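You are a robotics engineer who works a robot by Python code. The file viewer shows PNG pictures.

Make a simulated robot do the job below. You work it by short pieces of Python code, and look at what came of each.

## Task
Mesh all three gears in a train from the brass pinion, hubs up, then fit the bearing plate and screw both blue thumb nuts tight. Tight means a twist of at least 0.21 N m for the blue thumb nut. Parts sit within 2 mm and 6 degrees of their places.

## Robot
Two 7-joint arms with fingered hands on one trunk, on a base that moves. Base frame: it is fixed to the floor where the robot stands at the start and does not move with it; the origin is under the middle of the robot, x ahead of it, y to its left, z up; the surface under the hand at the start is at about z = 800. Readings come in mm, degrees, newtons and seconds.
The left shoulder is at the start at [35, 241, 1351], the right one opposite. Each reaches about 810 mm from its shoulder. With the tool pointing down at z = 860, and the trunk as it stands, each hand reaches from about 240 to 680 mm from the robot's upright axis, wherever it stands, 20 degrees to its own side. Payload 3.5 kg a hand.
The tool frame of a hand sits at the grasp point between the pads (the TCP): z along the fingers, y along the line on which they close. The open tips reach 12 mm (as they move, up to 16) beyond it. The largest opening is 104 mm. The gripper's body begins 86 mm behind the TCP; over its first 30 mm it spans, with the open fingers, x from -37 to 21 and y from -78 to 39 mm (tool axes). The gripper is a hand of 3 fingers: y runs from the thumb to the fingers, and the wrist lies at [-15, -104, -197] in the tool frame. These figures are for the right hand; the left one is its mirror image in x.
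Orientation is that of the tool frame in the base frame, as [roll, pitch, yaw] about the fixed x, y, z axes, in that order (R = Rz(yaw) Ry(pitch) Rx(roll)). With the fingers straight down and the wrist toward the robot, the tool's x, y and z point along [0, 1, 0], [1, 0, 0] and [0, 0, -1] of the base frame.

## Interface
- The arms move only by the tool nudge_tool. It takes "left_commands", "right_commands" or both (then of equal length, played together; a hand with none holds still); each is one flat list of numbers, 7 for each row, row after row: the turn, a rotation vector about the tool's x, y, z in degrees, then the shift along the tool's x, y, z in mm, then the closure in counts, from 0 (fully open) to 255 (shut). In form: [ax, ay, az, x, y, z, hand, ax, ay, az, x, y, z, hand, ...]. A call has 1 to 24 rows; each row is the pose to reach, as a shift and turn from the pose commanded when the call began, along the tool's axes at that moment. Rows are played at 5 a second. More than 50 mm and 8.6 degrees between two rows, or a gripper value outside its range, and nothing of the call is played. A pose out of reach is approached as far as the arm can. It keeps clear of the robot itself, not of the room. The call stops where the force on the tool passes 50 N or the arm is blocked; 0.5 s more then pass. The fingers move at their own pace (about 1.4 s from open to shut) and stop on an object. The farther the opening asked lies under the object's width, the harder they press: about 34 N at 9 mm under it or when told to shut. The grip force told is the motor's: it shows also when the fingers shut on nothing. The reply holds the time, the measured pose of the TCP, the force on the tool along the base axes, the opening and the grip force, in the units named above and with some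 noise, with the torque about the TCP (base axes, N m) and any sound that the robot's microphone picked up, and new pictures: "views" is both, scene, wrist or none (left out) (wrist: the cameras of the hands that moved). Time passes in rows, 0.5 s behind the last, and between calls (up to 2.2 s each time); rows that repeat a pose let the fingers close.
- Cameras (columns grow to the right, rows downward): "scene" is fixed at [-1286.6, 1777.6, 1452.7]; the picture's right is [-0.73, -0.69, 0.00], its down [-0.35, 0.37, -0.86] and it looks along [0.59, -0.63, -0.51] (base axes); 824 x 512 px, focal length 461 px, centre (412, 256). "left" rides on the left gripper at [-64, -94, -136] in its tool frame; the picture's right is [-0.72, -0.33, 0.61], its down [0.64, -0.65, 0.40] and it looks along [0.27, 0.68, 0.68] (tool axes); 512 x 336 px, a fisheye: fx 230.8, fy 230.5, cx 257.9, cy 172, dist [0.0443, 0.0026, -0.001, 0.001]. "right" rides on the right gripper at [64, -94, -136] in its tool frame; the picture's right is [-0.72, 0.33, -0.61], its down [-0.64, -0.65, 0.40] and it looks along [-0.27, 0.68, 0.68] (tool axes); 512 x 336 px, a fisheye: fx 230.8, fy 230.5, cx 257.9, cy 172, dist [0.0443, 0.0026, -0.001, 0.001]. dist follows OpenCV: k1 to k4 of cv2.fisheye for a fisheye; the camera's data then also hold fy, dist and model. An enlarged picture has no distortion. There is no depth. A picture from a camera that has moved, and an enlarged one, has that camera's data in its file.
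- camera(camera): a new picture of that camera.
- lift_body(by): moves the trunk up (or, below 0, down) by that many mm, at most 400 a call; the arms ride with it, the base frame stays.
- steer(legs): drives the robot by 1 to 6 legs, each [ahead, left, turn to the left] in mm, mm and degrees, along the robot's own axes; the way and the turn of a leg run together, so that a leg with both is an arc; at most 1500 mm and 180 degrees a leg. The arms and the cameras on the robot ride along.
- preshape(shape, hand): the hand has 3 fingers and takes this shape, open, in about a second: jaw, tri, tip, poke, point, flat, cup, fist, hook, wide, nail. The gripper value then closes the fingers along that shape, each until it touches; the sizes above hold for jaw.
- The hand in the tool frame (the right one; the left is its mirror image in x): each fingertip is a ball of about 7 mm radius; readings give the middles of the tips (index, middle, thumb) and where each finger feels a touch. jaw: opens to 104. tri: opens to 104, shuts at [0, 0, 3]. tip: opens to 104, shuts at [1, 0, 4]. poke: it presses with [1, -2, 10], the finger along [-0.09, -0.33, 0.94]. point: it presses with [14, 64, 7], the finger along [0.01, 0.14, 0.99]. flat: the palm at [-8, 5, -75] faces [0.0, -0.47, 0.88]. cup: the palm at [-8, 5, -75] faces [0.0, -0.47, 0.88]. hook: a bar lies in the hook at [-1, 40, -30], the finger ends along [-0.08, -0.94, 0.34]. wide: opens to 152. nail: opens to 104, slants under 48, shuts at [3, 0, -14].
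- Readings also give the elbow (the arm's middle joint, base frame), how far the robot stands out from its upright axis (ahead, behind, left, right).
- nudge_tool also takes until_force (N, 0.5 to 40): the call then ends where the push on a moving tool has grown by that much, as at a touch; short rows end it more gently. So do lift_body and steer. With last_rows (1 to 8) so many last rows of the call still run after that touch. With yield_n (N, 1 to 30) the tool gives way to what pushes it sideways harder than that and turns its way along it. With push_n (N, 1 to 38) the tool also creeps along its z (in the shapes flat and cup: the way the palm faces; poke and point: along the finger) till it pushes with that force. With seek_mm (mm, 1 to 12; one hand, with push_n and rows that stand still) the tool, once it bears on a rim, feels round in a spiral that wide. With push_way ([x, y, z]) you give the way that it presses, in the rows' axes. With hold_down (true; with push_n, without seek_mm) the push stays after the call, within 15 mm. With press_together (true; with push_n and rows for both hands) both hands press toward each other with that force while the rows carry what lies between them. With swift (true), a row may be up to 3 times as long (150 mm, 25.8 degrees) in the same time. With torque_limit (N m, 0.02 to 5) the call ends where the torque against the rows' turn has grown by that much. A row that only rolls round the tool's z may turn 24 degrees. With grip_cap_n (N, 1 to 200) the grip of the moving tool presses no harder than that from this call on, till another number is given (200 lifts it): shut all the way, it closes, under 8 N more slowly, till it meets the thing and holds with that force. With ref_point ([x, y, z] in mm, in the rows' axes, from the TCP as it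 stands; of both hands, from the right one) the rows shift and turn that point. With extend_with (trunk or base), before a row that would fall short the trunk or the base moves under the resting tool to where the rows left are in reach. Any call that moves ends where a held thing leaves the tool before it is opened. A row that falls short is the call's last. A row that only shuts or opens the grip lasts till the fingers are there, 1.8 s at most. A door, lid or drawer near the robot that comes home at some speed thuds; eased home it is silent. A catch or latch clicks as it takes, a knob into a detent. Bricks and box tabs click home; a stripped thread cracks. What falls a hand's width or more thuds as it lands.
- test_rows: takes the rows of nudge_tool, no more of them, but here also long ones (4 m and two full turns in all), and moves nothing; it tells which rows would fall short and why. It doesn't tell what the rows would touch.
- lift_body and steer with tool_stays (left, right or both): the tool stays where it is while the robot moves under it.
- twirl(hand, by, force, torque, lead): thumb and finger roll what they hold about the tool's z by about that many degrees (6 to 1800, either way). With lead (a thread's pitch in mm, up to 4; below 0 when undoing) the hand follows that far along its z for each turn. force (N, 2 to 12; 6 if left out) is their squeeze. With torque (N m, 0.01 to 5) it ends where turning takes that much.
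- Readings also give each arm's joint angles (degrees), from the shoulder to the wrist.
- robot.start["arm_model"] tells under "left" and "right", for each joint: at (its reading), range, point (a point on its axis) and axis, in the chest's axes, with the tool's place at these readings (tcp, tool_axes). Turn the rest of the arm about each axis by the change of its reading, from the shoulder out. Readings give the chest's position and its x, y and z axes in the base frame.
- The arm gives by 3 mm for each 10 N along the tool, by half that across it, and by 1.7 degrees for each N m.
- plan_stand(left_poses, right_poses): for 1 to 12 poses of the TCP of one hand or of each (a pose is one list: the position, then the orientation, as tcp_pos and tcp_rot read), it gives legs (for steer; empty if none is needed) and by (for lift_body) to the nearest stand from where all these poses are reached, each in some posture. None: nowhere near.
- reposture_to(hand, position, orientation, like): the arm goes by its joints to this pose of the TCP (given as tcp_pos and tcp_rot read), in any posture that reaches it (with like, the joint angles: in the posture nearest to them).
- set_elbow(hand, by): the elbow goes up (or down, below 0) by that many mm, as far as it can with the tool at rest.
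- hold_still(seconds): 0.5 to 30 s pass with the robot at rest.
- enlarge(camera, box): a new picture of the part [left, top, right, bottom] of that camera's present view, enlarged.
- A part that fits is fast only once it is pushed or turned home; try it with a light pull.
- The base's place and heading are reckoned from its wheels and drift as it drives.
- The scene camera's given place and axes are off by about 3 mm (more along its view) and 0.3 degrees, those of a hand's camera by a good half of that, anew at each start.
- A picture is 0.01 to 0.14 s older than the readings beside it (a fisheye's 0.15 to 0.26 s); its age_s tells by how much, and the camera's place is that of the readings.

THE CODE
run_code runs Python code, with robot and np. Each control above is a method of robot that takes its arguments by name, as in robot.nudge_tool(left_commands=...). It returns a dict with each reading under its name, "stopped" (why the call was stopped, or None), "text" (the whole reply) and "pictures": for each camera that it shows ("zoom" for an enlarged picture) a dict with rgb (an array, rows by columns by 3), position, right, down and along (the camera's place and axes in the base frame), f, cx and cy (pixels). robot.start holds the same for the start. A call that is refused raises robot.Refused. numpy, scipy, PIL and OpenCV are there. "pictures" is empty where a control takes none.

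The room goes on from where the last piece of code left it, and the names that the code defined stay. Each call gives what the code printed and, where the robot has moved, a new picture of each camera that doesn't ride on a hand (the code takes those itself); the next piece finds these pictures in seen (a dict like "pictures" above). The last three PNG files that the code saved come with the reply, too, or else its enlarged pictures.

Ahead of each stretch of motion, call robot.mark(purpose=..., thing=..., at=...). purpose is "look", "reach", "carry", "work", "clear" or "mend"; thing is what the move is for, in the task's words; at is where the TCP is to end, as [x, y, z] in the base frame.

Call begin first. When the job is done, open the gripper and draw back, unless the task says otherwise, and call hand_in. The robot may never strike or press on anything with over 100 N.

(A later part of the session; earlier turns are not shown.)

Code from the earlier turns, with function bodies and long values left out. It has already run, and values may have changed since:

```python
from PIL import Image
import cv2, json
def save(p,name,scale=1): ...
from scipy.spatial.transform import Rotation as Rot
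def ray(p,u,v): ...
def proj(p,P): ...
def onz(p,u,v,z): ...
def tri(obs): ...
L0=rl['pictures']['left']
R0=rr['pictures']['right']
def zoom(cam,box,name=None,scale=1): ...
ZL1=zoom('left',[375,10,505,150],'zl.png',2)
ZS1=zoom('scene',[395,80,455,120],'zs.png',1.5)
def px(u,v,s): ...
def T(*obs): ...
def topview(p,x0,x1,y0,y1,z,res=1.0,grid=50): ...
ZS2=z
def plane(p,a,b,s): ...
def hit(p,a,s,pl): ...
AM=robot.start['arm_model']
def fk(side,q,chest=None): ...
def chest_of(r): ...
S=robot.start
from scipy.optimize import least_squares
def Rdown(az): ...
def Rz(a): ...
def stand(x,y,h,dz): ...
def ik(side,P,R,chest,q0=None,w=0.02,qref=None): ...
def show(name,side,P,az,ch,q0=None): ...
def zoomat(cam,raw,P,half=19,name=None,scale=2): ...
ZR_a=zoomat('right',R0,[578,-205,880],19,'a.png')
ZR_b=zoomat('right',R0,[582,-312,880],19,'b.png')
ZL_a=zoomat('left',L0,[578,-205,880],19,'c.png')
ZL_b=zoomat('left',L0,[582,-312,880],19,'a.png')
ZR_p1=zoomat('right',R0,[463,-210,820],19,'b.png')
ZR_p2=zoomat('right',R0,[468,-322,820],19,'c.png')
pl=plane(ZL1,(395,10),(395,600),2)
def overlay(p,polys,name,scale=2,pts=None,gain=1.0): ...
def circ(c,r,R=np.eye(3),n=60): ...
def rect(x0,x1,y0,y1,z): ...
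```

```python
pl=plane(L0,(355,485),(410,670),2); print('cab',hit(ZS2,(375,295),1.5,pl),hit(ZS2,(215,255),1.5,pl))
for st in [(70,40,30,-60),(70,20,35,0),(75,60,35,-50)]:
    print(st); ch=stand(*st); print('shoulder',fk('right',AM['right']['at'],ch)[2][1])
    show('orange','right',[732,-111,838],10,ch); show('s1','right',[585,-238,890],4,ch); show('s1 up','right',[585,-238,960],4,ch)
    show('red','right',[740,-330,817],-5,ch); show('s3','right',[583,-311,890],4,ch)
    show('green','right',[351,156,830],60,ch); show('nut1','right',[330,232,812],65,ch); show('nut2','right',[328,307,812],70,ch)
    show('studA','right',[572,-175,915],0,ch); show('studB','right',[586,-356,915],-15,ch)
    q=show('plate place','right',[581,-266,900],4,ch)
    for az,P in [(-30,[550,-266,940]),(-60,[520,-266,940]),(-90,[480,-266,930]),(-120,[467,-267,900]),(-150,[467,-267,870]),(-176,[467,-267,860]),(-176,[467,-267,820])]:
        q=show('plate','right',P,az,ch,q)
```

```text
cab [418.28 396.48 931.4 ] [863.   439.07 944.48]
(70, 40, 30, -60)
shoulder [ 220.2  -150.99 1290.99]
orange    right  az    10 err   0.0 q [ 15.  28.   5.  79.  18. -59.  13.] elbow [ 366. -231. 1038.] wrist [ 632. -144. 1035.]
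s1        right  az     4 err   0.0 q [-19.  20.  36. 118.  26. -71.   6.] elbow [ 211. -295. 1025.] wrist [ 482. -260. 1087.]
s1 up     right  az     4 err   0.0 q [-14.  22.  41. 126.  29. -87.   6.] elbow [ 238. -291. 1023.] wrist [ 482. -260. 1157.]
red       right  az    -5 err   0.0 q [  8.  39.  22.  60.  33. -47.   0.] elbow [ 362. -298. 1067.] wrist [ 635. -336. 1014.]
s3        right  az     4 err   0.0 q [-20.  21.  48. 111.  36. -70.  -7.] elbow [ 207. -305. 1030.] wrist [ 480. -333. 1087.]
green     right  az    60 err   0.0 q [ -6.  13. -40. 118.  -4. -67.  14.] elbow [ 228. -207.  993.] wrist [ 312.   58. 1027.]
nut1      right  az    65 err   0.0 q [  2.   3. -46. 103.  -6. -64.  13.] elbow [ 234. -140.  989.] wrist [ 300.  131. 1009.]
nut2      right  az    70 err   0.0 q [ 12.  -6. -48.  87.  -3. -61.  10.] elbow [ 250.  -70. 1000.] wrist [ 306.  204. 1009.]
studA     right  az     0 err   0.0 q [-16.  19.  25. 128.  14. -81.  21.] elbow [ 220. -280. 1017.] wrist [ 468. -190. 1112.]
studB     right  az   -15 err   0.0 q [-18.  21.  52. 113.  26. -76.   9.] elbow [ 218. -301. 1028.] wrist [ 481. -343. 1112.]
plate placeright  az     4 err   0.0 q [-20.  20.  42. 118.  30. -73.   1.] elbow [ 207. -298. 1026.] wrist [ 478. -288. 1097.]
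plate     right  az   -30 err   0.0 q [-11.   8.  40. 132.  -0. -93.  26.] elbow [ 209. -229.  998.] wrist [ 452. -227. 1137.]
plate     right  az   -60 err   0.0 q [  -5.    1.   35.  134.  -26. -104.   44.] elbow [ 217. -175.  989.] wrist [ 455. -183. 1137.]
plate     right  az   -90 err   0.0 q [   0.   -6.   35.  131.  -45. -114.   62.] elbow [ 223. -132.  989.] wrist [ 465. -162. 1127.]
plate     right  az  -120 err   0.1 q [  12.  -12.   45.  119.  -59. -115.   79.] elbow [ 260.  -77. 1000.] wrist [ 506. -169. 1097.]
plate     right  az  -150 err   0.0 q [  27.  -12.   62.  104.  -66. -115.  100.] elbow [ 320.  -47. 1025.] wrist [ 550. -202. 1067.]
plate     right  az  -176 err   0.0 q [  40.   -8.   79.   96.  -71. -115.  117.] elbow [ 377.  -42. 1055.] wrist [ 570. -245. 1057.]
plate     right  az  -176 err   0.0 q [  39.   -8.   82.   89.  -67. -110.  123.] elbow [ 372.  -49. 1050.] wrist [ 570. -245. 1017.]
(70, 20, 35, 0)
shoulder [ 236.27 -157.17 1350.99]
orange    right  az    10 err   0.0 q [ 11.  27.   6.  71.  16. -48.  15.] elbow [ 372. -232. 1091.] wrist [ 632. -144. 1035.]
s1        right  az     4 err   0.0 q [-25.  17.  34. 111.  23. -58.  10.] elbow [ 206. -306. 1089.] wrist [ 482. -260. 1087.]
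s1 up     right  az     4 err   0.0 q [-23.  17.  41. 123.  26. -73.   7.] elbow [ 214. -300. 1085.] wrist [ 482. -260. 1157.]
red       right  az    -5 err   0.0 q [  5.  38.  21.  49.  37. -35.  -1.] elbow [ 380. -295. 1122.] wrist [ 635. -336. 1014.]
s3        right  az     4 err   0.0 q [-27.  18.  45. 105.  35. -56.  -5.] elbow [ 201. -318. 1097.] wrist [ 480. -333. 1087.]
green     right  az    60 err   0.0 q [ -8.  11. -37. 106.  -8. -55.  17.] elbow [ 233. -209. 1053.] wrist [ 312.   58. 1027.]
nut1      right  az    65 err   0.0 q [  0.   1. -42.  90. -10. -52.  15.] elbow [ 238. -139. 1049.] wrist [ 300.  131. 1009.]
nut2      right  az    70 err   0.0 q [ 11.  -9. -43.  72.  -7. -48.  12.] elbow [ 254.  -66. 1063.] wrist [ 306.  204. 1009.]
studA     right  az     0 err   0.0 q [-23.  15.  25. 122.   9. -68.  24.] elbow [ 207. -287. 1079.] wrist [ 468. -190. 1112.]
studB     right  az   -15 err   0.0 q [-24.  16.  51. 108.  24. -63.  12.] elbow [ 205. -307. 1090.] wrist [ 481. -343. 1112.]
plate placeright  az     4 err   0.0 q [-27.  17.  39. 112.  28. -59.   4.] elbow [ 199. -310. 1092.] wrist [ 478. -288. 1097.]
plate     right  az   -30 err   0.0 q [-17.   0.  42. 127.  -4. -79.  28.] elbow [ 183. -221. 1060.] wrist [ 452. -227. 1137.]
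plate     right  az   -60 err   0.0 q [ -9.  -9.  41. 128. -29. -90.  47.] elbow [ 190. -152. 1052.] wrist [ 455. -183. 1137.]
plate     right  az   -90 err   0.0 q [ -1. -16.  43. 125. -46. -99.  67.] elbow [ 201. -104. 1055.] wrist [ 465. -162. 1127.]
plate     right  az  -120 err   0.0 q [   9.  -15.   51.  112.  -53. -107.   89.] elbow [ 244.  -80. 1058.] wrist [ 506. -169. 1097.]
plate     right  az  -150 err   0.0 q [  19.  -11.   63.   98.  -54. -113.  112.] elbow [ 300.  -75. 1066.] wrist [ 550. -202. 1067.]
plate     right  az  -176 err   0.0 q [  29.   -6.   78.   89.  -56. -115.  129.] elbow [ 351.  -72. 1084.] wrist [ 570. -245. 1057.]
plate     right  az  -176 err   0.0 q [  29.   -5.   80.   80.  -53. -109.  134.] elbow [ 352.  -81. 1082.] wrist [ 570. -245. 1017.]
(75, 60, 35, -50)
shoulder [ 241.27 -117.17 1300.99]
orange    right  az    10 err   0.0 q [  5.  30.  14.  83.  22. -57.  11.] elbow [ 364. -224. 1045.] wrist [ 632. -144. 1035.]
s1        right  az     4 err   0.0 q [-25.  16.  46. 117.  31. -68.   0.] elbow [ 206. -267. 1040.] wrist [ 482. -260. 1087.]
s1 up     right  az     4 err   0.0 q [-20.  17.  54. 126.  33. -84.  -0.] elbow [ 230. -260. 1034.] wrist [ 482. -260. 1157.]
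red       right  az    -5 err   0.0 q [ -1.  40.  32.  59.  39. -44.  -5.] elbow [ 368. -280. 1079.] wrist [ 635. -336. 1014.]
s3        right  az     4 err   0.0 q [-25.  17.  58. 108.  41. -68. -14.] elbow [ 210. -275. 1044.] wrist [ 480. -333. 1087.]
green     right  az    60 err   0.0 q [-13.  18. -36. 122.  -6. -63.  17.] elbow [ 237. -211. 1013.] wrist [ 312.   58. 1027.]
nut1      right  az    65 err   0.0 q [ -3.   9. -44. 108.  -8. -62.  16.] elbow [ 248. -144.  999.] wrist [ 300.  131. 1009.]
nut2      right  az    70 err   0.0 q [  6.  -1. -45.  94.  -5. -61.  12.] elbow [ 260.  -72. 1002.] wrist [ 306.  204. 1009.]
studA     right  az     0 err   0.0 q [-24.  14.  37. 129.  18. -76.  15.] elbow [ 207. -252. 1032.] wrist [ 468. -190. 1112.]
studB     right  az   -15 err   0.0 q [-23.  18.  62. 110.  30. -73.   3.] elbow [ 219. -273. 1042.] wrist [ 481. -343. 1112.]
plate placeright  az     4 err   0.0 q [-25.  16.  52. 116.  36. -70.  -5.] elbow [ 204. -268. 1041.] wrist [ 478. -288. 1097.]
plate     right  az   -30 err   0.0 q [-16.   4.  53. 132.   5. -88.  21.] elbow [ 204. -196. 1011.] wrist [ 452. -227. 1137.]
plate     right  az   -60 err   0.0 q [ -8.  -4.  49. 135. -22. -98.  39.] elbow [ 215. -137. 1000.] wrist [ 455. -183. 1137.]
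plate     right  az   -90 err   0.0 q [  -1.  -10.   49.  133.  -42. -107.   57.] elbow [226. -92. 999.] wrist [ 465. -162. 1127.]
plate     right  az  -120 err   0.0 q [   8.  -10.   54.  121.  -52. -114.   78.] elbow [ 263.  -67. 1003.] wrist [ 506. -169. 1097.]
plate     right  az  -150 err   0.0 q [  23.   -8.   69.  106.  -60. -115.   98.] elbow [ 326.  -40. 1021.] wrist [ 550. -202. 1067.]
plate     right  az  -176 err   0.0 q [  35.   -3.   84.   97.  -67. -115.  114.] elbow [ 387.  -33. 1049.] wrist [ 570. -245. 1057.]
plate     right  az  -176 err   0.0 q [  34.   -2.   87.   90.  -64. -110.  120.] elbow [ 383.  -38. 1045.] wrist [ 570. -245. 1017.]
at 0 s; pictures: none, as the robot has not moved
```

```python
def chest_dist(p,ch):
    c,C=ch; l=C.T@(p-c); lo=np.array([-170,-175,-350])+50; hi=np.array([130,175,100])-50
    return np.linalg.norm(np.maximum(np.maximum(lo-l,l-hi),0))-50
def swivel_scan(side,P,R,ch,q0):
    # follow the self-motion without limits
    out=[]
    _,_,pts=fk(side,q0,ch); sh=pts[1]
    m=AM[side]; wl=np.array(m['tool_axes'])@(np.array(m['point'][5])-np.array(m['tcp'])); W=P+R@wl
    n=(W-sh)/np.linalg.norm(W-sh); dn=np.array([0,0,-1.]); dn-=n*(dn@n); dn/=np.linalg.norm(dn); sd=np.cross(n,dn)*(1 if side=='left' else -1)
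    if (sd@ch[1][:,1])*(1 if side=='left' else -1)<0 and False: sd=-sd
    rg=np.array(m['range'])
    for seq in (range(0,121,15),range(-15,-76,-15)):
        q=np.array(q0,float)
        for sw in seq:
            def f(q):
                p,r,pt=fk(side,q,ch); e=pt[3]-sh
                a=np.degrees(np.arctan2(e@sd,e@dn))
                return np.r_[p-P,np.degrees(Rot.from_matrix(r@R.T).as_rotvec())*3,a-sw]
            s=least_squares(f,q,xtol=1e-3,ftol=1e-3,max_nfev=25); q=s.x
            pt=fk(side,q,ch)[2]
            mg=min((q-rg[:,0]).min(),(rg[:,1]-q).min())
            cd=min(chest_dist(pt[3],ch),chest_dist((pt[3]+pt[5])/2,ch),chest_dist(pt[5],ch))
            out.append((sw,np.linalg.norm(s.fun[:6]),mg,cd,q.copy(),pt[3]))
    return sorted(out,key=lambda t:t[0])
for st in [(70,20,35,0),(70,60,30,80)]:
    ch=stand(*st); print(st)
    for az,q0 in [(-176,[29,-5,80,80,-53,-109,134]),(184,[10,40,-40,80,40,-90,-140]),(-90,[0,-10,40,120,-46,-99,67]),(94,[-10,40,0,110,60,-70,-70])]:
        print(' az',az)
        for sw,e,mg,cd,q,el in swivel_scan('right',np.array([467,-267,830.]),Rdown(az),ch,q0):
            if mg>-8 and e<1: print('   ',sw,f'mg {mg:.0f} chest {cd:.0f}',np.round(q),np.round(el))
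```

```text
(70, 20, 35, 0)
 az -176
    -75 mg 20 chest 163 [ 52.  -3. 110.  83. -82. -87. 123.] [ 426.  -37. 1147.]
    -60 mg 18 chest 133 [ 43.  -5.  97.  83. -71. -97. 126.] [ 394.  -46. 1117.]
    -45 mg 9 chest 107 [  33.   -6.   85.   83.  -59. -106.  130.] [ 364.  -66. 1092.]
    -30 mg 0 chest 91 [  24.   -4.   73.   83.  -46. -115.  137.] [ 337.  -96. 1072.]
    -15 mg -6 chest 94 [  15.    0.   61.   83.  -31. -121.  146.] [ 316. -133. 1060.]
 az 184
    45 mg -3 chest 220 [  -9.   29.   19.   83.   39. -118. -168.] [ 303. -299. 1092.]
    60 mg 4 chest 256 [ -12.   38.    9.   83.   53. -111. -160.] [ 320. -331. 1117.]
    75 mg 13 chest 288 [ -13.   48.   -2.   83.   65. -102. -155.] [ 342. -355. 1147.]
    90 mg 21 chest 315 [ -11.   57.  -15.   83.   77.  -92. -151.] [ 370. -368. 1179.]
    105 mg 22 chest 334 [  -2.   66.  -35.   83.   88.  -82. -150.] [ 401. -370. 1212.]
    120 mg 21 chest 345 [  18.   72.  -65.   83.   99.  -72. -151.] [ 432. -361. 1241.]
 az -90
    -75 mg -7 chest 79 [ 45. -30. 108. 108. -62. -40.  46.] [ 312.   50. 1144.]
    -45 mg -8 chest -17 [ 18. -31.  75. 108. -56. -62.  62.] [ 230.   -4. 1090.]
    -30 mg -3 chest -45 [  6. -26.  60. 108. -51. -72.  71.] [ 200.  -48. 1071.]
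    -15 mg 4 chest -13 [ -4. -19.  47. 108. -44. -81.  79.] [ 181. -100. 1059.]
    0 mg 13 chest 28 [-12. -10.  35. 108. -37. -89.  89.] [ 173. -156. 1055.]
    15 mg 19 chest 77 [-18.  -0.  25. 108. -28. -96.  99.] [ 178. -212. 1059.]
    30 mg 14 chest 130 [ -22.   11.   16.  108.  -18. -101.  111.] [ 195. -265. 1071.]
    45 mg 11 chest 183 [ -24.   22.    7.  108.   -7. -104.  123.] [ 222. -310. 1090.]
    60 mg 11 chest 213 [ -25.   34.   -2.  108.    4. -104.  136.] [ 259. -345. 1115.]
    75 mg 13 chest 225 [ -23.   45.  -12.  108.   15. -102.  149.] [ 302. -368. 1144.]
    90 mg 11 chest 225 [-17.  56. -27. 108.  26. -98. 161.] [ 348. -377. 1175.]
    105 mg 0 chest 225 [ -2.  66. -49. 108.  35. -91. 172.] [ 395. -370. 1206.]
 az 94
    -60 mg -1 chest 175 [  42.    9.  118.   86.  -35. -113. -173.] [ 422. -113. 1116.]
    -45 mg -3 chest 143 [  33.    5.  107.   86.  -20. -118. -163.] [ 384. -118. 1090.]
    -30 mg -5 chest 118 [  23.    3.   97.   86.   -4. -120. -151.] [ 346. -134. 1069.]
    -15 mg -4 chest 108 [  13.    3.   86.   86.   13. -119. -139.] [ 309. -158. 1057.]
    0 mg -0 chest 116 [   3.    4.   75.   86.   29. -115. -127.] [ 276. -191. 1053.]
    15 mg 6 chest 132 [  -6.    8.   65.   86.   43. -109. -118.] [ 250. -228. 1057.]
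    30 mg 14 chest 155 [ -14.   13.   55.   86.   55. -101. -111.] [ 232. -269. 1069.]
    45 mg 23 chest 183 [ -22.   19.   46.   86.   66.  -92. -106.] [ 223. -310. 1090.]
    60 mg 33 chest 215 [ -29.   26.   37.   86.   77.  -82. -102.] [ 225. -348. 1116.]
    75 mg 30 chest 248 [ -36.   35.   29.   86.   87.  -71. -101.] [ 236. -380. 1146.]
    90 mg 25 chest 281 [ -41.   44.   21.   86.   98.  -61. -101.] [ 257. -406. 1179.]
    105 mg 21 chest 310 [ -45.   53.   13.   86.  110.  -50. -104.] [ 285. -422. 1212.]
    120 mg 18 chest 335 [ -48.   63.    4.   86.  126.  -41. -111.] [ 319. -427. 1242.]
(70, 60, 30, 80)
 az -176
    -75 mg 30 chest 175 [ 44.   7. 111.  52. -83. -80. 137.] [ 415.  -91. 1202.]
    -60 mg 28 chest 159 [ 38.   5.  98.  52. -70. -86. 139.] [ 395.  -95. 1186.]
    -45 mg 23 chest 146 [ 31.   5.  85.  52. -56. -92. 142.] [ 375. -106. 1172.]
    -30 mg 17 chest 141 [ 25.   6.  72.  52. -43. -98. 147.] [ 357. -122. 1161.]
    -15 mg 13 chest 144 [  19.    9.   59.   52.  -28. -102.  152.] [ 342. -143. 1154.]
    0 mg 11 chest 155 [  14.   13.   47.   52.  -13. -104.  159.] [ 332. -167. 1152.]
    15 mg 6 chest 172 [  10.   18.   34.   52.    2. -105.  166.] [ 326. -193. 1154.]
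    30 mg -1 chest 194 [   7.   23.   22.   52.   17. -104.  173.] [ 325. -219. 1161.]
    45 mg -7 chest 217 [   5.   29.    9.   52.   31. -101.  179.] [ 330. -242. 1172.]
 az 184
    60 mg -3 chest 239 [   5.   36.   -5.   52.   46.  -97. -175.] [ 340. -262. 1186.]
    75 mg 1 chest 260 [   6.   42.  -19.   52.   59.  -91. -171.] [ 354. -278. 1202.]
    90 mg 4 chest 276 [  10.   47.  -36.   52.   73.  -85. -168.] [ 372. -287. 1220.]
    105 mg 5 chest 289 [  17.   52.  -55.   52.   86.  -78. -167.] [ 391. -290. 1238.]
    120 mg 5 chest 297 [  27.   55.  -76.   52.   99.  -71. -167.] [ 412. -286. 1254.]
 az -90
    -75 mg 2 chest 75 [ 40. -21. 109.  85. -71. -30.  57.] [ 327.   24. 1194.]
    -60 mg 0 chest 35 [ 30. -23.  94.  85. -66. -40.  64.] [ 289.   12. 1173.]
    -45 mg 1 chest -0 [ 19. -22.  79.  85. -60. -49.  70.] [ 254.  -11. 1155.]
    -30 mg 4 chest -8 [  9. -19.  64.  85. -54. -58.  77.] [ 225.  -44. 1141.]
    -15 mg 10 chest 17 [  1. -13.  50.  85. -46. -66.  85.] [ 205.  -83. 1132.]
    0 mg 17 chest 49 [ -6.  -6.  37.  85. -39. -73.  93.] [ 194. -127. 1129.]
    15 mg 25 chest 88 [-11.   2.  26.  85. -30. -79. 102.] [ 193. -173. 1132.]
    30 mg 32 chest 130 [-14.  11.  15.  85. -21. -83. 112.] [ 202. -217. 1141.]
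    45 mg 29 chest 174 [-16.  21.   4.  85. -11. -86. 122.] [ 221. -256. 1155.]
    60 mg 28 chest 214 [-16.  30.  -8.  85.  -1. -87. 132.] [ 248. -287. 1173.]
    75 mg 28 chest 232 [-13.  40. -21.  85.   9. -87. 143.] [ 282. -309. 1194.]
    90 mg 19 chest 247 [ -6.  48. -37.  85.  19. -84. 153.] [ 320. -321. 1217.]
    105 mg 9 chest 259 [  5.  55. -58.  85.  29. -80. 163.] [ 359. -320. 1239.]
    120 mg 0 chest 260 [ 22.  58. -83.  85.  37. -74. 172.] [ 398. -308. 1260.]
 az 94
    -75 mg 0 chest 212 [  40.   20.  130.   55.  -46.  -92. -172.] [ 415. -164. 1201.]
    -60 mg 6 chest 192 [  34.   17.  118.   55.  -32.  -96. -166.] [ 393. -159. 1184.]
    -45 mg 12 chest 175 [  27.   14.  107.   55.  -18.  -99. -160.] [ 369. -161. 1169.]
    -30 mg 14 chest 164 [  21.   13.   95.   55.   -4. -101. -153.] [ 345. -169. 1157.]
    -15 mg 15 chest 161 [  14.   13.   83.   55.   11. -100. -145.] [ 321. -183. 1150.]
    0 mg 17 chest 167 [   7.   15.   71.   55.   25.  -98. -138.] [ 300. -202. 1148.]
    15 mg 21 chest 179 [   1.   17.   59.   55.   39.  -94. -132.] [ 284. -225. 1150.]
    30 mg 26 chest 195 [  -5.   21.   48.   55.   52.  -89. -127.] [ 273. -250. 1157.]
    45 mg 32 chest 214 [ -10.   26.   36.   55.   65.  -83. -123.] [ 267. -275. 1169.]
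    60 mg 39 chest 235 [ -13.   32.   25.   55.   78.  -76. -121.] [ 268. -299. 1184.]
    75 mg 46 chest 257 [ -16.   38.   13.   55.   91.  -69. -120.] [ 276. -320. 1201.]
    90 mg 49 chest 278 [ -17.   45.   -0.   55.  104.  -62. -121.] [ 289. -337. 1220.]
    105 mg 45 chest 297 [ -16.   51.  -15.   55.  119.  -55. -125.] [ 307. -348. 1239.]
    120 mg 28 chest 312 [ -11.   58.  -32.   55.  136.  -49. -130.] [ 329. -353. 1256.]
at 0 s; pictures: none, as the robot has not moved
```

```python
st={'r':S}
def upd(r):
    if 'right_tcp_pos' in r: st['r']=r
    return r
def pose(r=None,side='right'):
    r=r or st['r']; return np.array(r[side+'_tcp_pos'],float),Rot.from_euler('xyz',r[side+'_tcp_rot'],degrees=True).as_matrix()
def brief(r):
    ks=['time_s','right_tcp_pos','right_tcp_rot','right_contact_force','right_moment','right_opening','right_finger_force','right_fingertips','right_joint angles','right_elbow','chest position']
    print('stopped:',r['stopped'],'|',' '.join(f"{k.replace('right_','')}={r[k]}" for k in ks if k in r))
    known=set(S.keys())
    for l in r['text'].split('\n'):
        if l.split(':')[0] not in known and l.strip(): print('   >>',l)
d=Rz(-15)@np.array([76,38,0])/0.9886
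robot.mark(purpose='reach',thing='orange gear',at=[522,0,1088])
r=upd(robot.steer(legs=[[float(d[0]),float(d[1]),30]])); print(r['text'])
R1=robot.camera(camera='right')['pictures']['right']; save(R1,'a.png',2)
L1=robot.camera(camera='left')['pictures']['left']; save(L1,'b.png',2)
```

```text
time_s: 2.2
left_tcp_pos: [375.9, 317.0, 1100.7]
left_tcp_rot: [180.0, 0.0, 119.5]
left_contact_force: [0.1, -0.4, -0.9]
left_moment: [0.03, -0.04, -0.04]
left_opening: 103.7
left_finger_force: 0.1
left_shape: jaw
left_fingertips: [[-6.3, 57.8, 3.2], [11.5, 59.3, 4.1], [-0.4, -58.7, 2.2]]
left_joint angles: [20.2, -5.8, -26.9, 130.5, -14.9, -114.9, 17.8]
left_elbow: [109.8, 286.5, 1074.3]
right_tcp_pos: [519.0, -6.0, 1085.0]
right_tcp_rot: [-180.0, 0.0, 119.6]
right_contact_force: [-0.1, -0.5, -0.5]
right_moment: [0.0, 0.01, -0.01]
right_opening: 103.7
right_finger_force: 0.0
right_shape: jaw
right_fingertips: [[6.0, 58.4, 3.2], [-10.6, 58.9, 4.2], [0.4, -58.6, 1.7]]
right_joint angles: [8.3, 24.0, -2.0, 143.5, 20.4, -108.5, 21.3]
right_elbow: [332.2, -232.5, 1080.4]
trunk travel left (down, up): [-446.0, 308.0]
robot x, y, heading: [72.6, 34.7, 29.5]
stands out: [475.0, 240.0, 298.0, 427.0]
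chest position: [87.5, 44.9, 1351.8]
chest axes: [[0.87, 0.4914, -0.041], [-0.4918, 0.8707, 0.0001], [0.0357, 0.0201, 0.9992]]
at 2 s; pictures: scene, a.png, b.png
```

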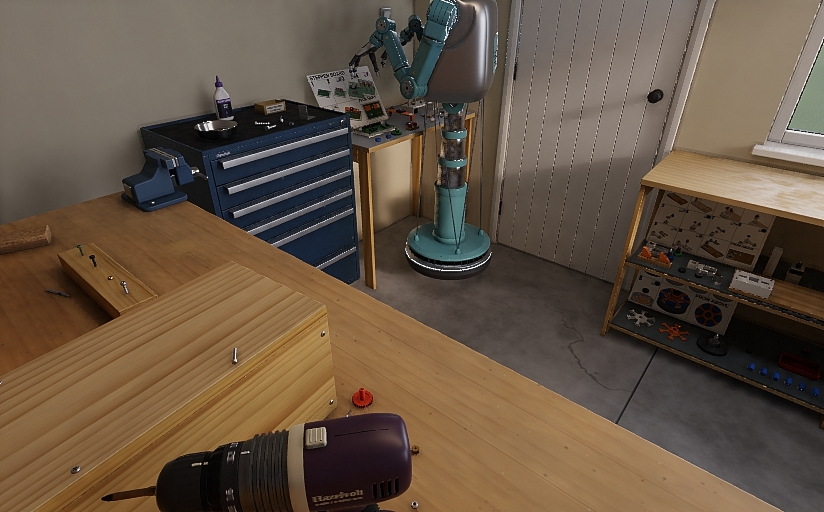

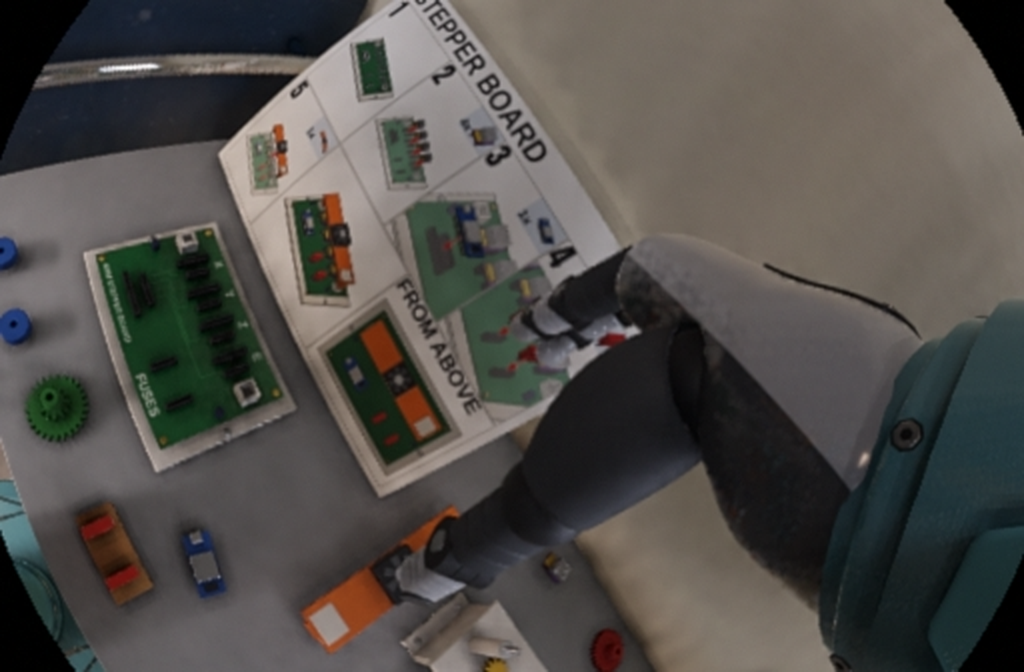

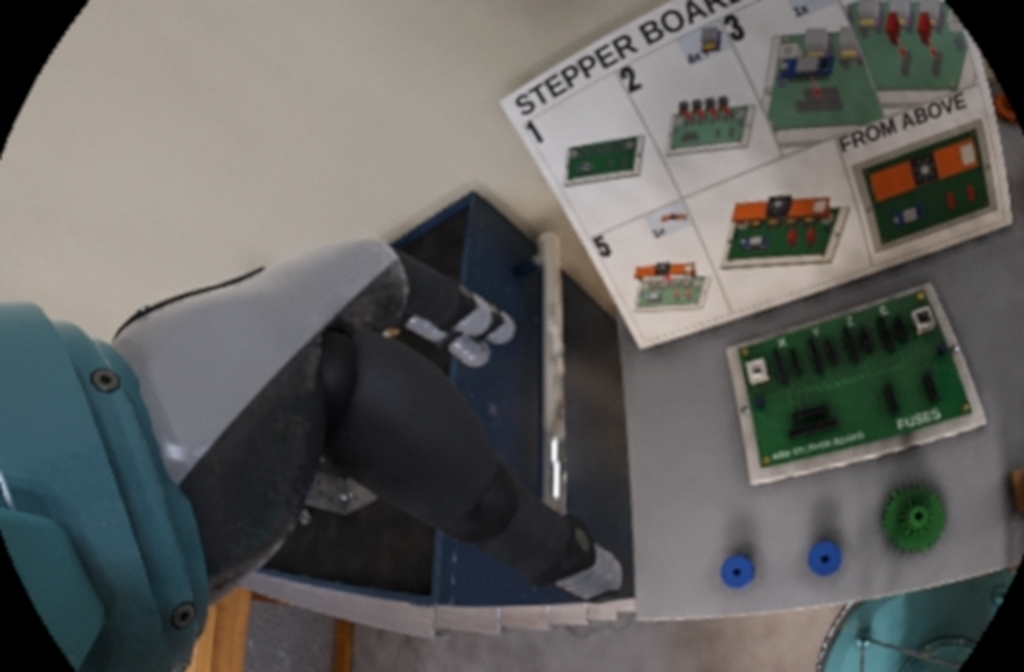

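```python
for nm,rr_,p,s in [('R0',S,R0,'right'),('R1',r,R1,'right'),('L0',S,L0,'left'),('L1',r,L1,'left')]:
    P,Rt,_=fk(s,rr_[s+'_joint angles'],chest_of(rr_)); Pm,Rm=pose(rr_,s)
    print(nm,'fk',Rt.T@(p['position']-P),'reading',Rm.T@(p['position']-Pm), 'along',(Rt.T@p['along']).round(4).tolist(),(Rm.T@p['along']).round(4).tolist())
ZL1g=zoomat('left',L1,[345,170,825],22,'a.png')
ZL1n=zoomat('left',L1,[329,270,815],32,'b.png')
ZR1g=zoomat('right',R1,[345,170,825],22,'c.png')
ZR1n=zoomat('right',R1,[329,270,815],28)
```

```text
R0 fk [  63.88  -95.32 -135.05] reading [  64.2  -95.9 -133.7] along [-0.2687, 0.6845, 0.6777] [-0.269, 0.6832, 0.6788]
R1 fk [  65.17  -94.59 -135.76] reading [  64.8   -95.45 -137.6 ] along [-0.2676, 0.6843, 0.6785] [-0.2692, 0.6825, 0.6796]
L0 fk [ -63.12  -94.69 -134.92] reading [ -62.56  -96.14 -136.24] along [0.269, 0.684, 0.678] [0.2678, 0.6849, 0.6776]
L1 fk [ -62.16  -93.9  -133.84] reading [ -62.86  -94.62 -133.9 ] along [0.269, 0.6842, 0.678] [0.2685, 0.6838, 0.6785]
at 2 s; pictures: a.png, b.png, c.png
```

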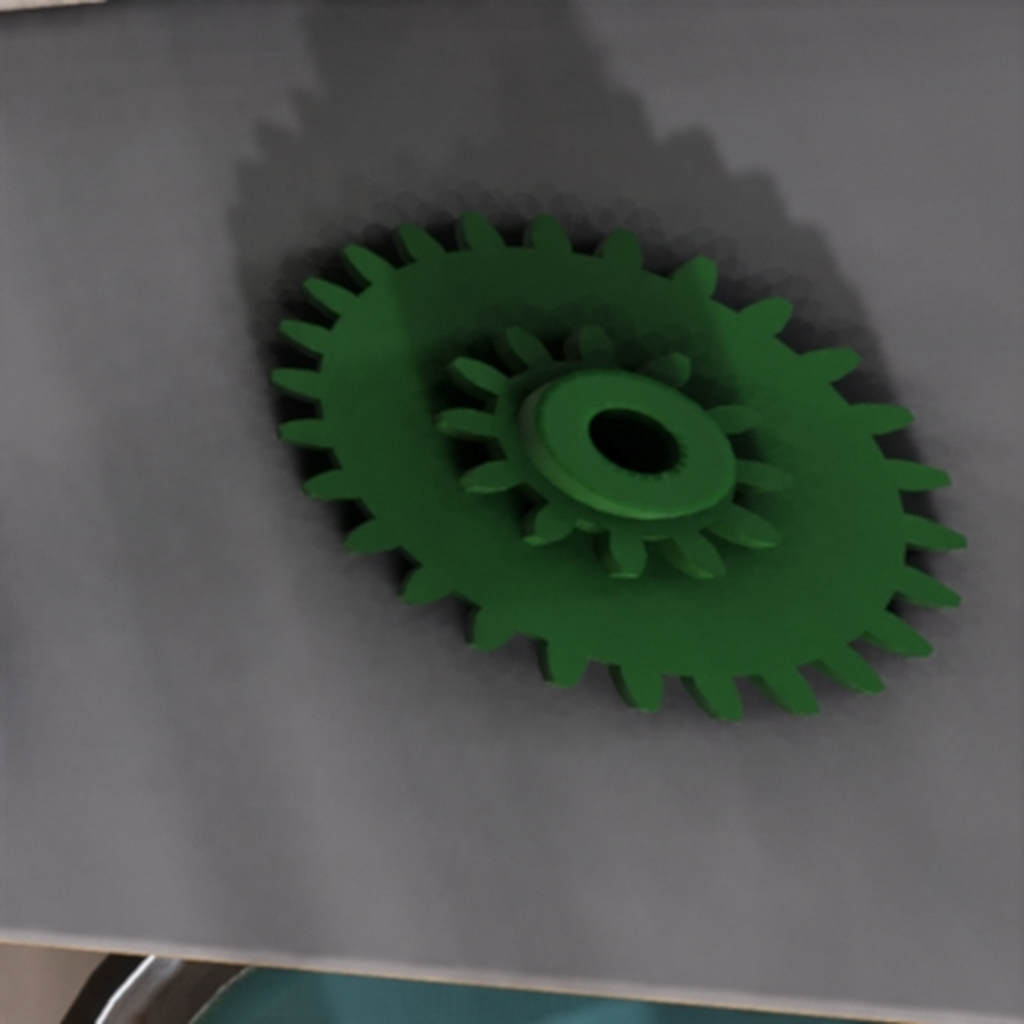

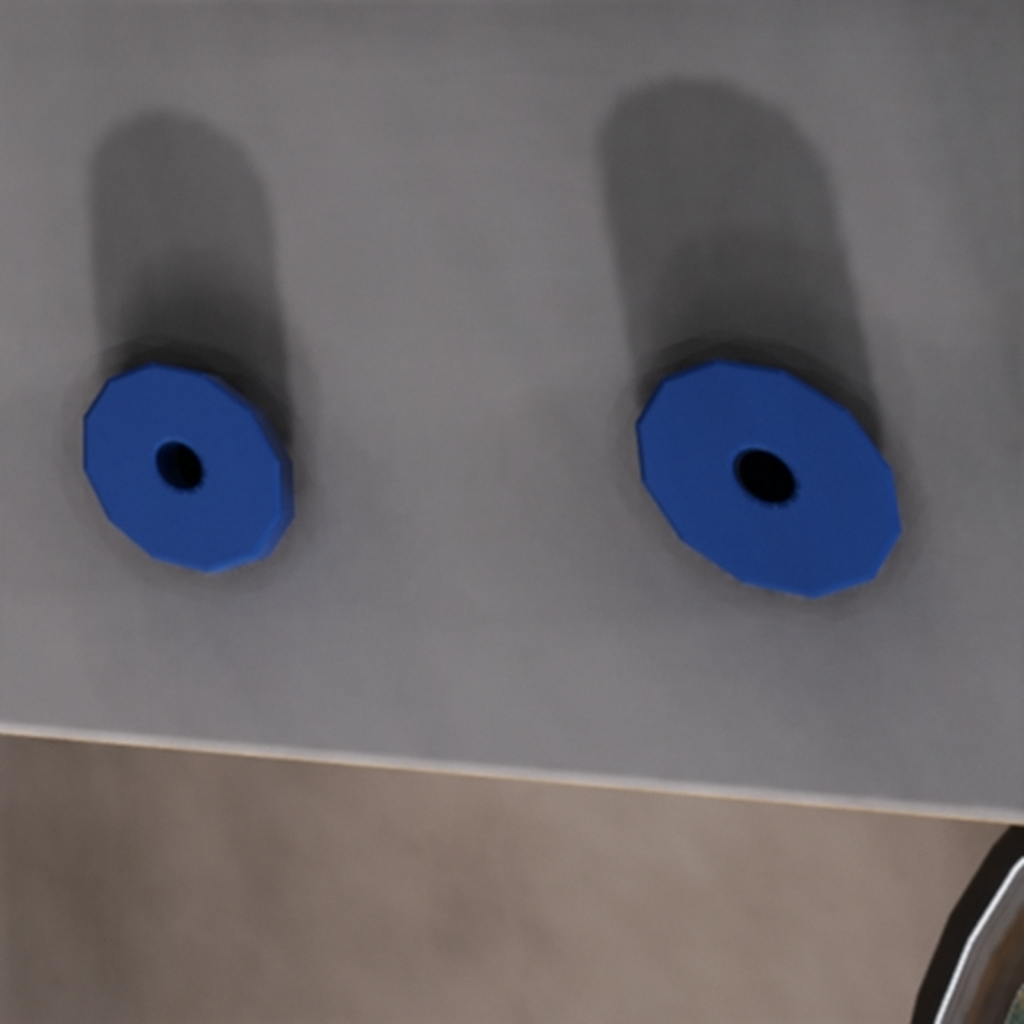

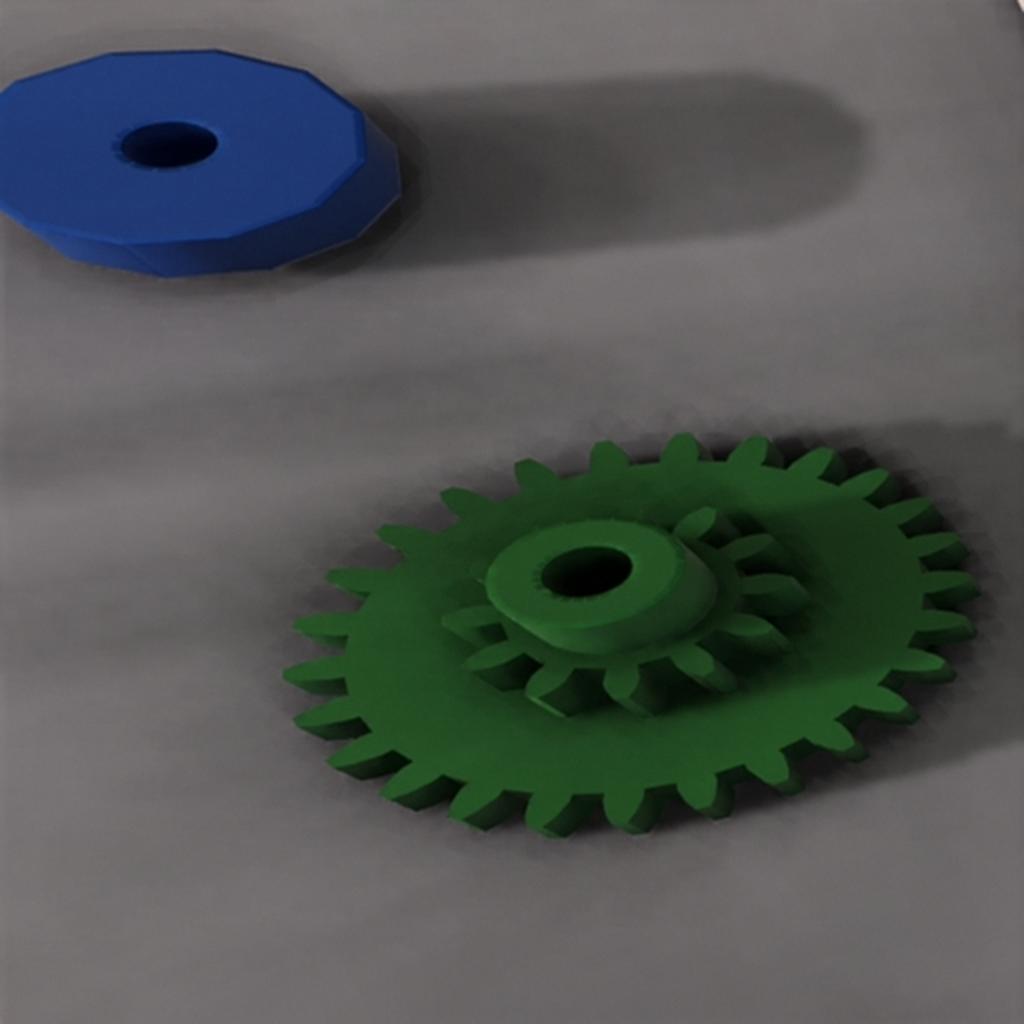

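```python
def camR(p): 
    M=np.stack([p['right'],p['down'],p['along']],1); U,_,Vt=np.linalg.svd(M); return U@Vt
for p in (R0,R1,L0,L1): print(p['position'])
print(camR(R0).T@(L0['position']-R0['position']), camR(R1).T@(L1['position']-R1['position']))
print('green',T((ZL1g,635,440,2),(ZR1g,586,571,2)))
print('nut1',T((ZL1n,765,476,2),(ZR1g,169,144,2)))
print('nut2',onz(ZL1n,*px(179,466,2),820))
print('board corner',T((L1,1011,225,2),(R1,380,495,2)),T((L1,640,348,2),(R1,220,155,2)))
print(hit(ZS2,(417,169),1.5,plane(R1,(380,495),(560,415),2)))
ZR1f=zoomat('right',R1,[578,-190,890],24,'a.png')
ZR1r=zoomat('right',R1,[738,-330,815],20,'b.png')
```

```text
[ 269.1 -193.2 1222.1]
[ 404.     3.2 1222.6]
[ 304.2   31.2 1235.8]
[ 324.5  215.7 1234.6]
[-141.61 -172.15  -45.68] [-142.3  -171.56  -44.01]
green (array([346.63, 154.48, 835.29]), [1.95, 1.95])
nut1 (array([325.27, 230.71, 819.57]), [2.02, 2.02])
nut2 [322.55 305.43 820.  ]
board corner (array([584.03, -19.59, 807.47]), [0.19, 0.19]) (array([560.08, 393.39, 810.01]), [1.64, 1.64])
[ 775.51  -32.02 1065.76]
at 2 s; pictures: a.png, b.png
```

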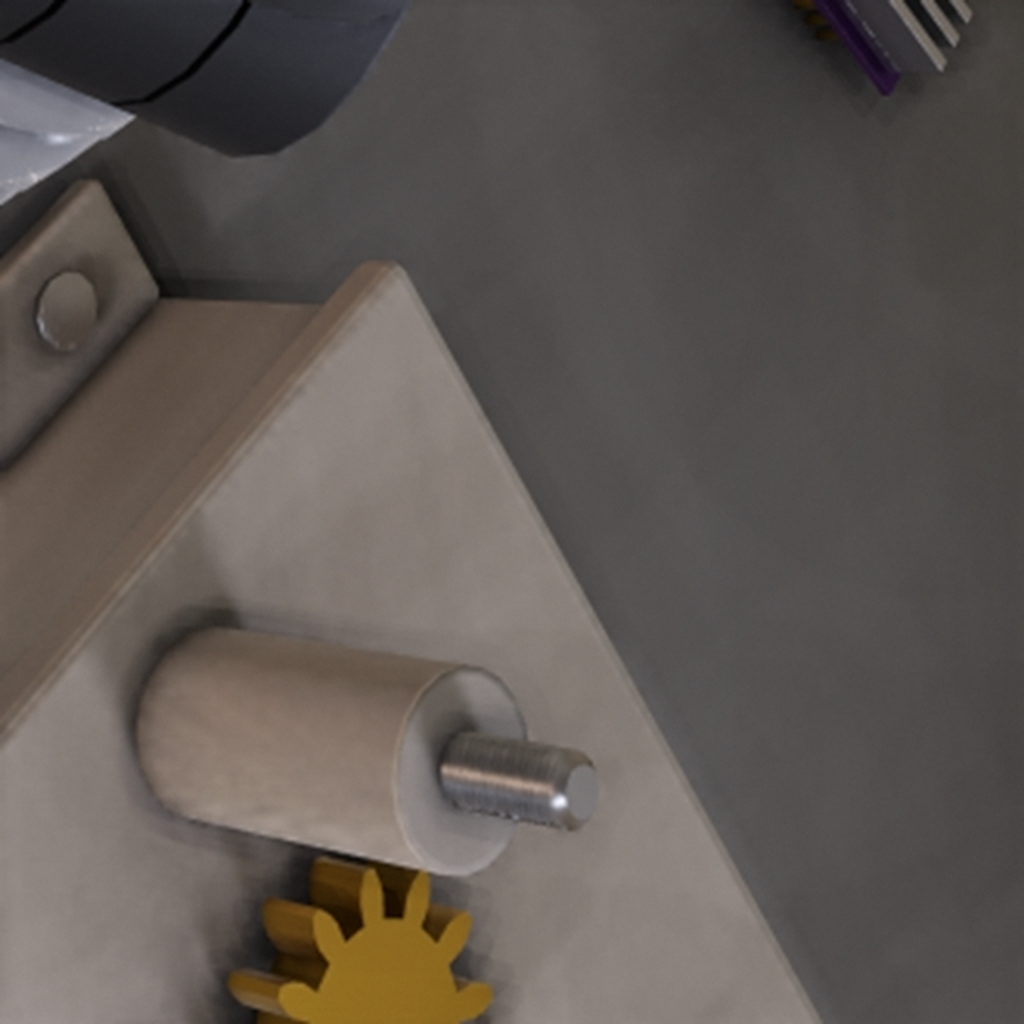

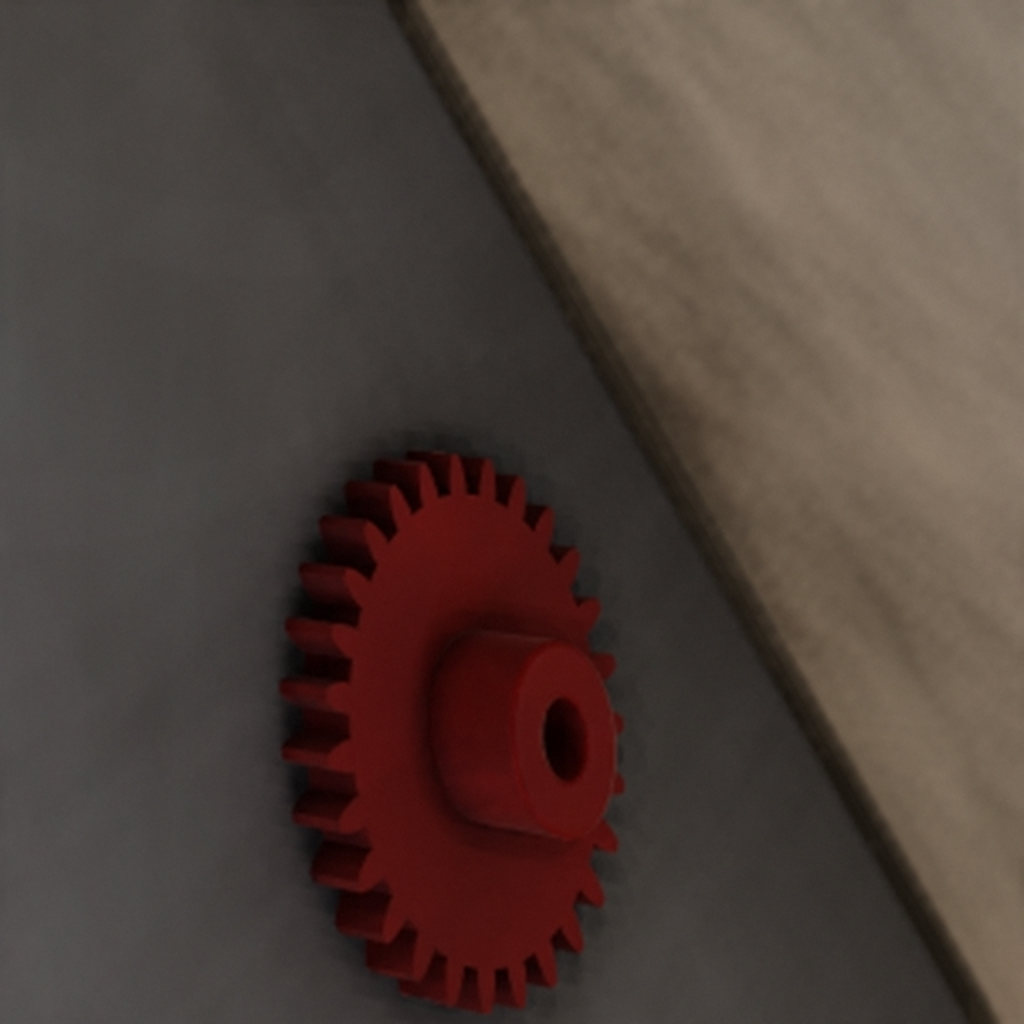

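```python
from scipy.interpolate import PchipInterpolator
from scipy.spatial.transform import Slerp
G={'g':0,'P':None,'R':None}
def est_pose(r=None):
    r=r or st['r']; P,Rt,_=fk('right',r['right_joint angles'],chest_of(r)); Pm,Rm=pose(r)
    return 0.5*P+0.5*Pm, Rm
def az_of(R): return np.degrees(np.arctan2(R[1,1],R[0,1]))
def path(P0,az0,wps,v=35,w=7,nmin=2,g0=None,g1=None,gfrac=(0,0.8)):
    pts=[np.r_[P0,az0]]+[np.array(x,float) for x in wps]; pts=np.array(pts)
    seg=np.maximum(np.linalg.norm(np.diff(pts[:,:3],axis=0),axis=1)/v,np.abs(np.diff(pts[:,3]))/w)+1e-6
    s=np.r_[0,np.cumsum(seg)]
    f=PchipInterpolator(s,pts,axis=0) if len(pts)>2 else (lambda t:pts[0]+np.outer(t/s[-1],pts[1]-pts[0]))
    n=max(nmin,int(np.ceil(s[-1]*1.25))+1)
    t=np.arange(1,n+1)/n; u=0.5*t+0.5*(3*t**2-2*t**3)
    X=f(u*s[-1])
    g0=G['g'] if g0 is None else g0; g1=g0 if g1 is None else g1
    gs=g0+(g1-g0)*np.clip((t-gfrac[0])/(gfrac[1]-gfrac[0]),0,1)
    return [(x[:3],Rdown(x[3]),g) for x,g in zip(X,gs)]
def rows_of(poses,P0,R0_):
    out=[]
    for P,R,g in poses:
        out+=list(np.degrees(Rot.from_matrix(R0_.T@R).as_rotvec()))+list(R0_.T@(P-P0))+[int(round(g))]
    return [round(float(x),3) for x in out]
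def cur():
    if G['P'] is None: G['P'],G['R']=est_pose()
    return G['P'],G['R']
def play(poses,test=False,**kw):
    P0,R0_=cur(); rows=rows_of(poses,P0,R0_)
    if test:
        t=robot.test_rows(right_commands=rows); print(t['text']); return t
    r=upd(robot.nudge_tool(right_commands=rows,**kw)); brief(r)
    G['g']=int(round(poses[-1][2]))
    if r['stopped'] or any(k in kw for k in('push_n','yield_n','seek_mm')): G['P']=None
    else: G['P'],G['R']=poses[-1][0].copy(),poses[-1][1].copy()
    print('   cmd',G['P'],'fk',fk('right',r['right_joint angles'],chest_of(r))[0])
    return r
def go(wps,g=None,test=False,v=35,w=7,nmin=2,gfrac=(0,0.8),**kw):
    P0,R0_=cur(); a0=az_of(R0_)
    a0+=360*np.round((wps[0][3]-a0)/360) if abs(wps[0][3]-a0)>185 else 0
    ps=path(P0,a0,wps,v,w,nmin,g1=g,gfrac=gfrac)
    print('rows',len(ps))
    return play(ps,test,**kw)
def raw(): return robot.camera(camera='right')['pictures']['right']
G['P'],G['R']=np.array([518.5,-6.0,1087.0]),Rdown(29.55)
go([[640,-85,985,12],[700,-112,895,4]],g=175,test=True)
robot.mark(purpose='reach',thing='orange gear',at=[700,-112,895])
r=go([[640,-85,985,12],[700,-112,895,4]],g=175)
R2=raw(); save(R2,'a.png',2); r2=r
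ZR2o=zoomat('right',R2,[727,-111,828],42,'b.png')
```

```text
rows 12
every row is in reach
right fingertips at the last pose, as now bent (base frame): [[757.0, -103.0, 892.0], [759.0, -120.0, 891.0], [641.0, -117.0, 893.0]]
rows 12
stopped: None | time_s=5.1 tcp_pos=[699.7, -113.0, 896.0] tcp_rot=[-180.0, -0.2, 94.3] contact_force=[0.1, 0.0, 0.3] moment=[0.04, 0.01, 0.02] opening=31.7 finger_force=0.1 fingertips=[[5.4, 22.2, 4.1], [-10.9, 22.7, 3.9], [-0.3, -23.5, 2.3]] joint angles=[8.7, 22.6, 7.8, 88.9, 10.0, -63.1, 19.5] elbow=[332.2, -228.7, 1080.6] chest position=[87.1, 44.8, 1351.9]
   >> right joints allow a turn about the tool's z of: [110.0, -100.0]
   cmd [ 700. -112.  895.] fk [ 699.15 -112.45  895.36]
at 5 s; pictures: scene, a.png, b.png
```

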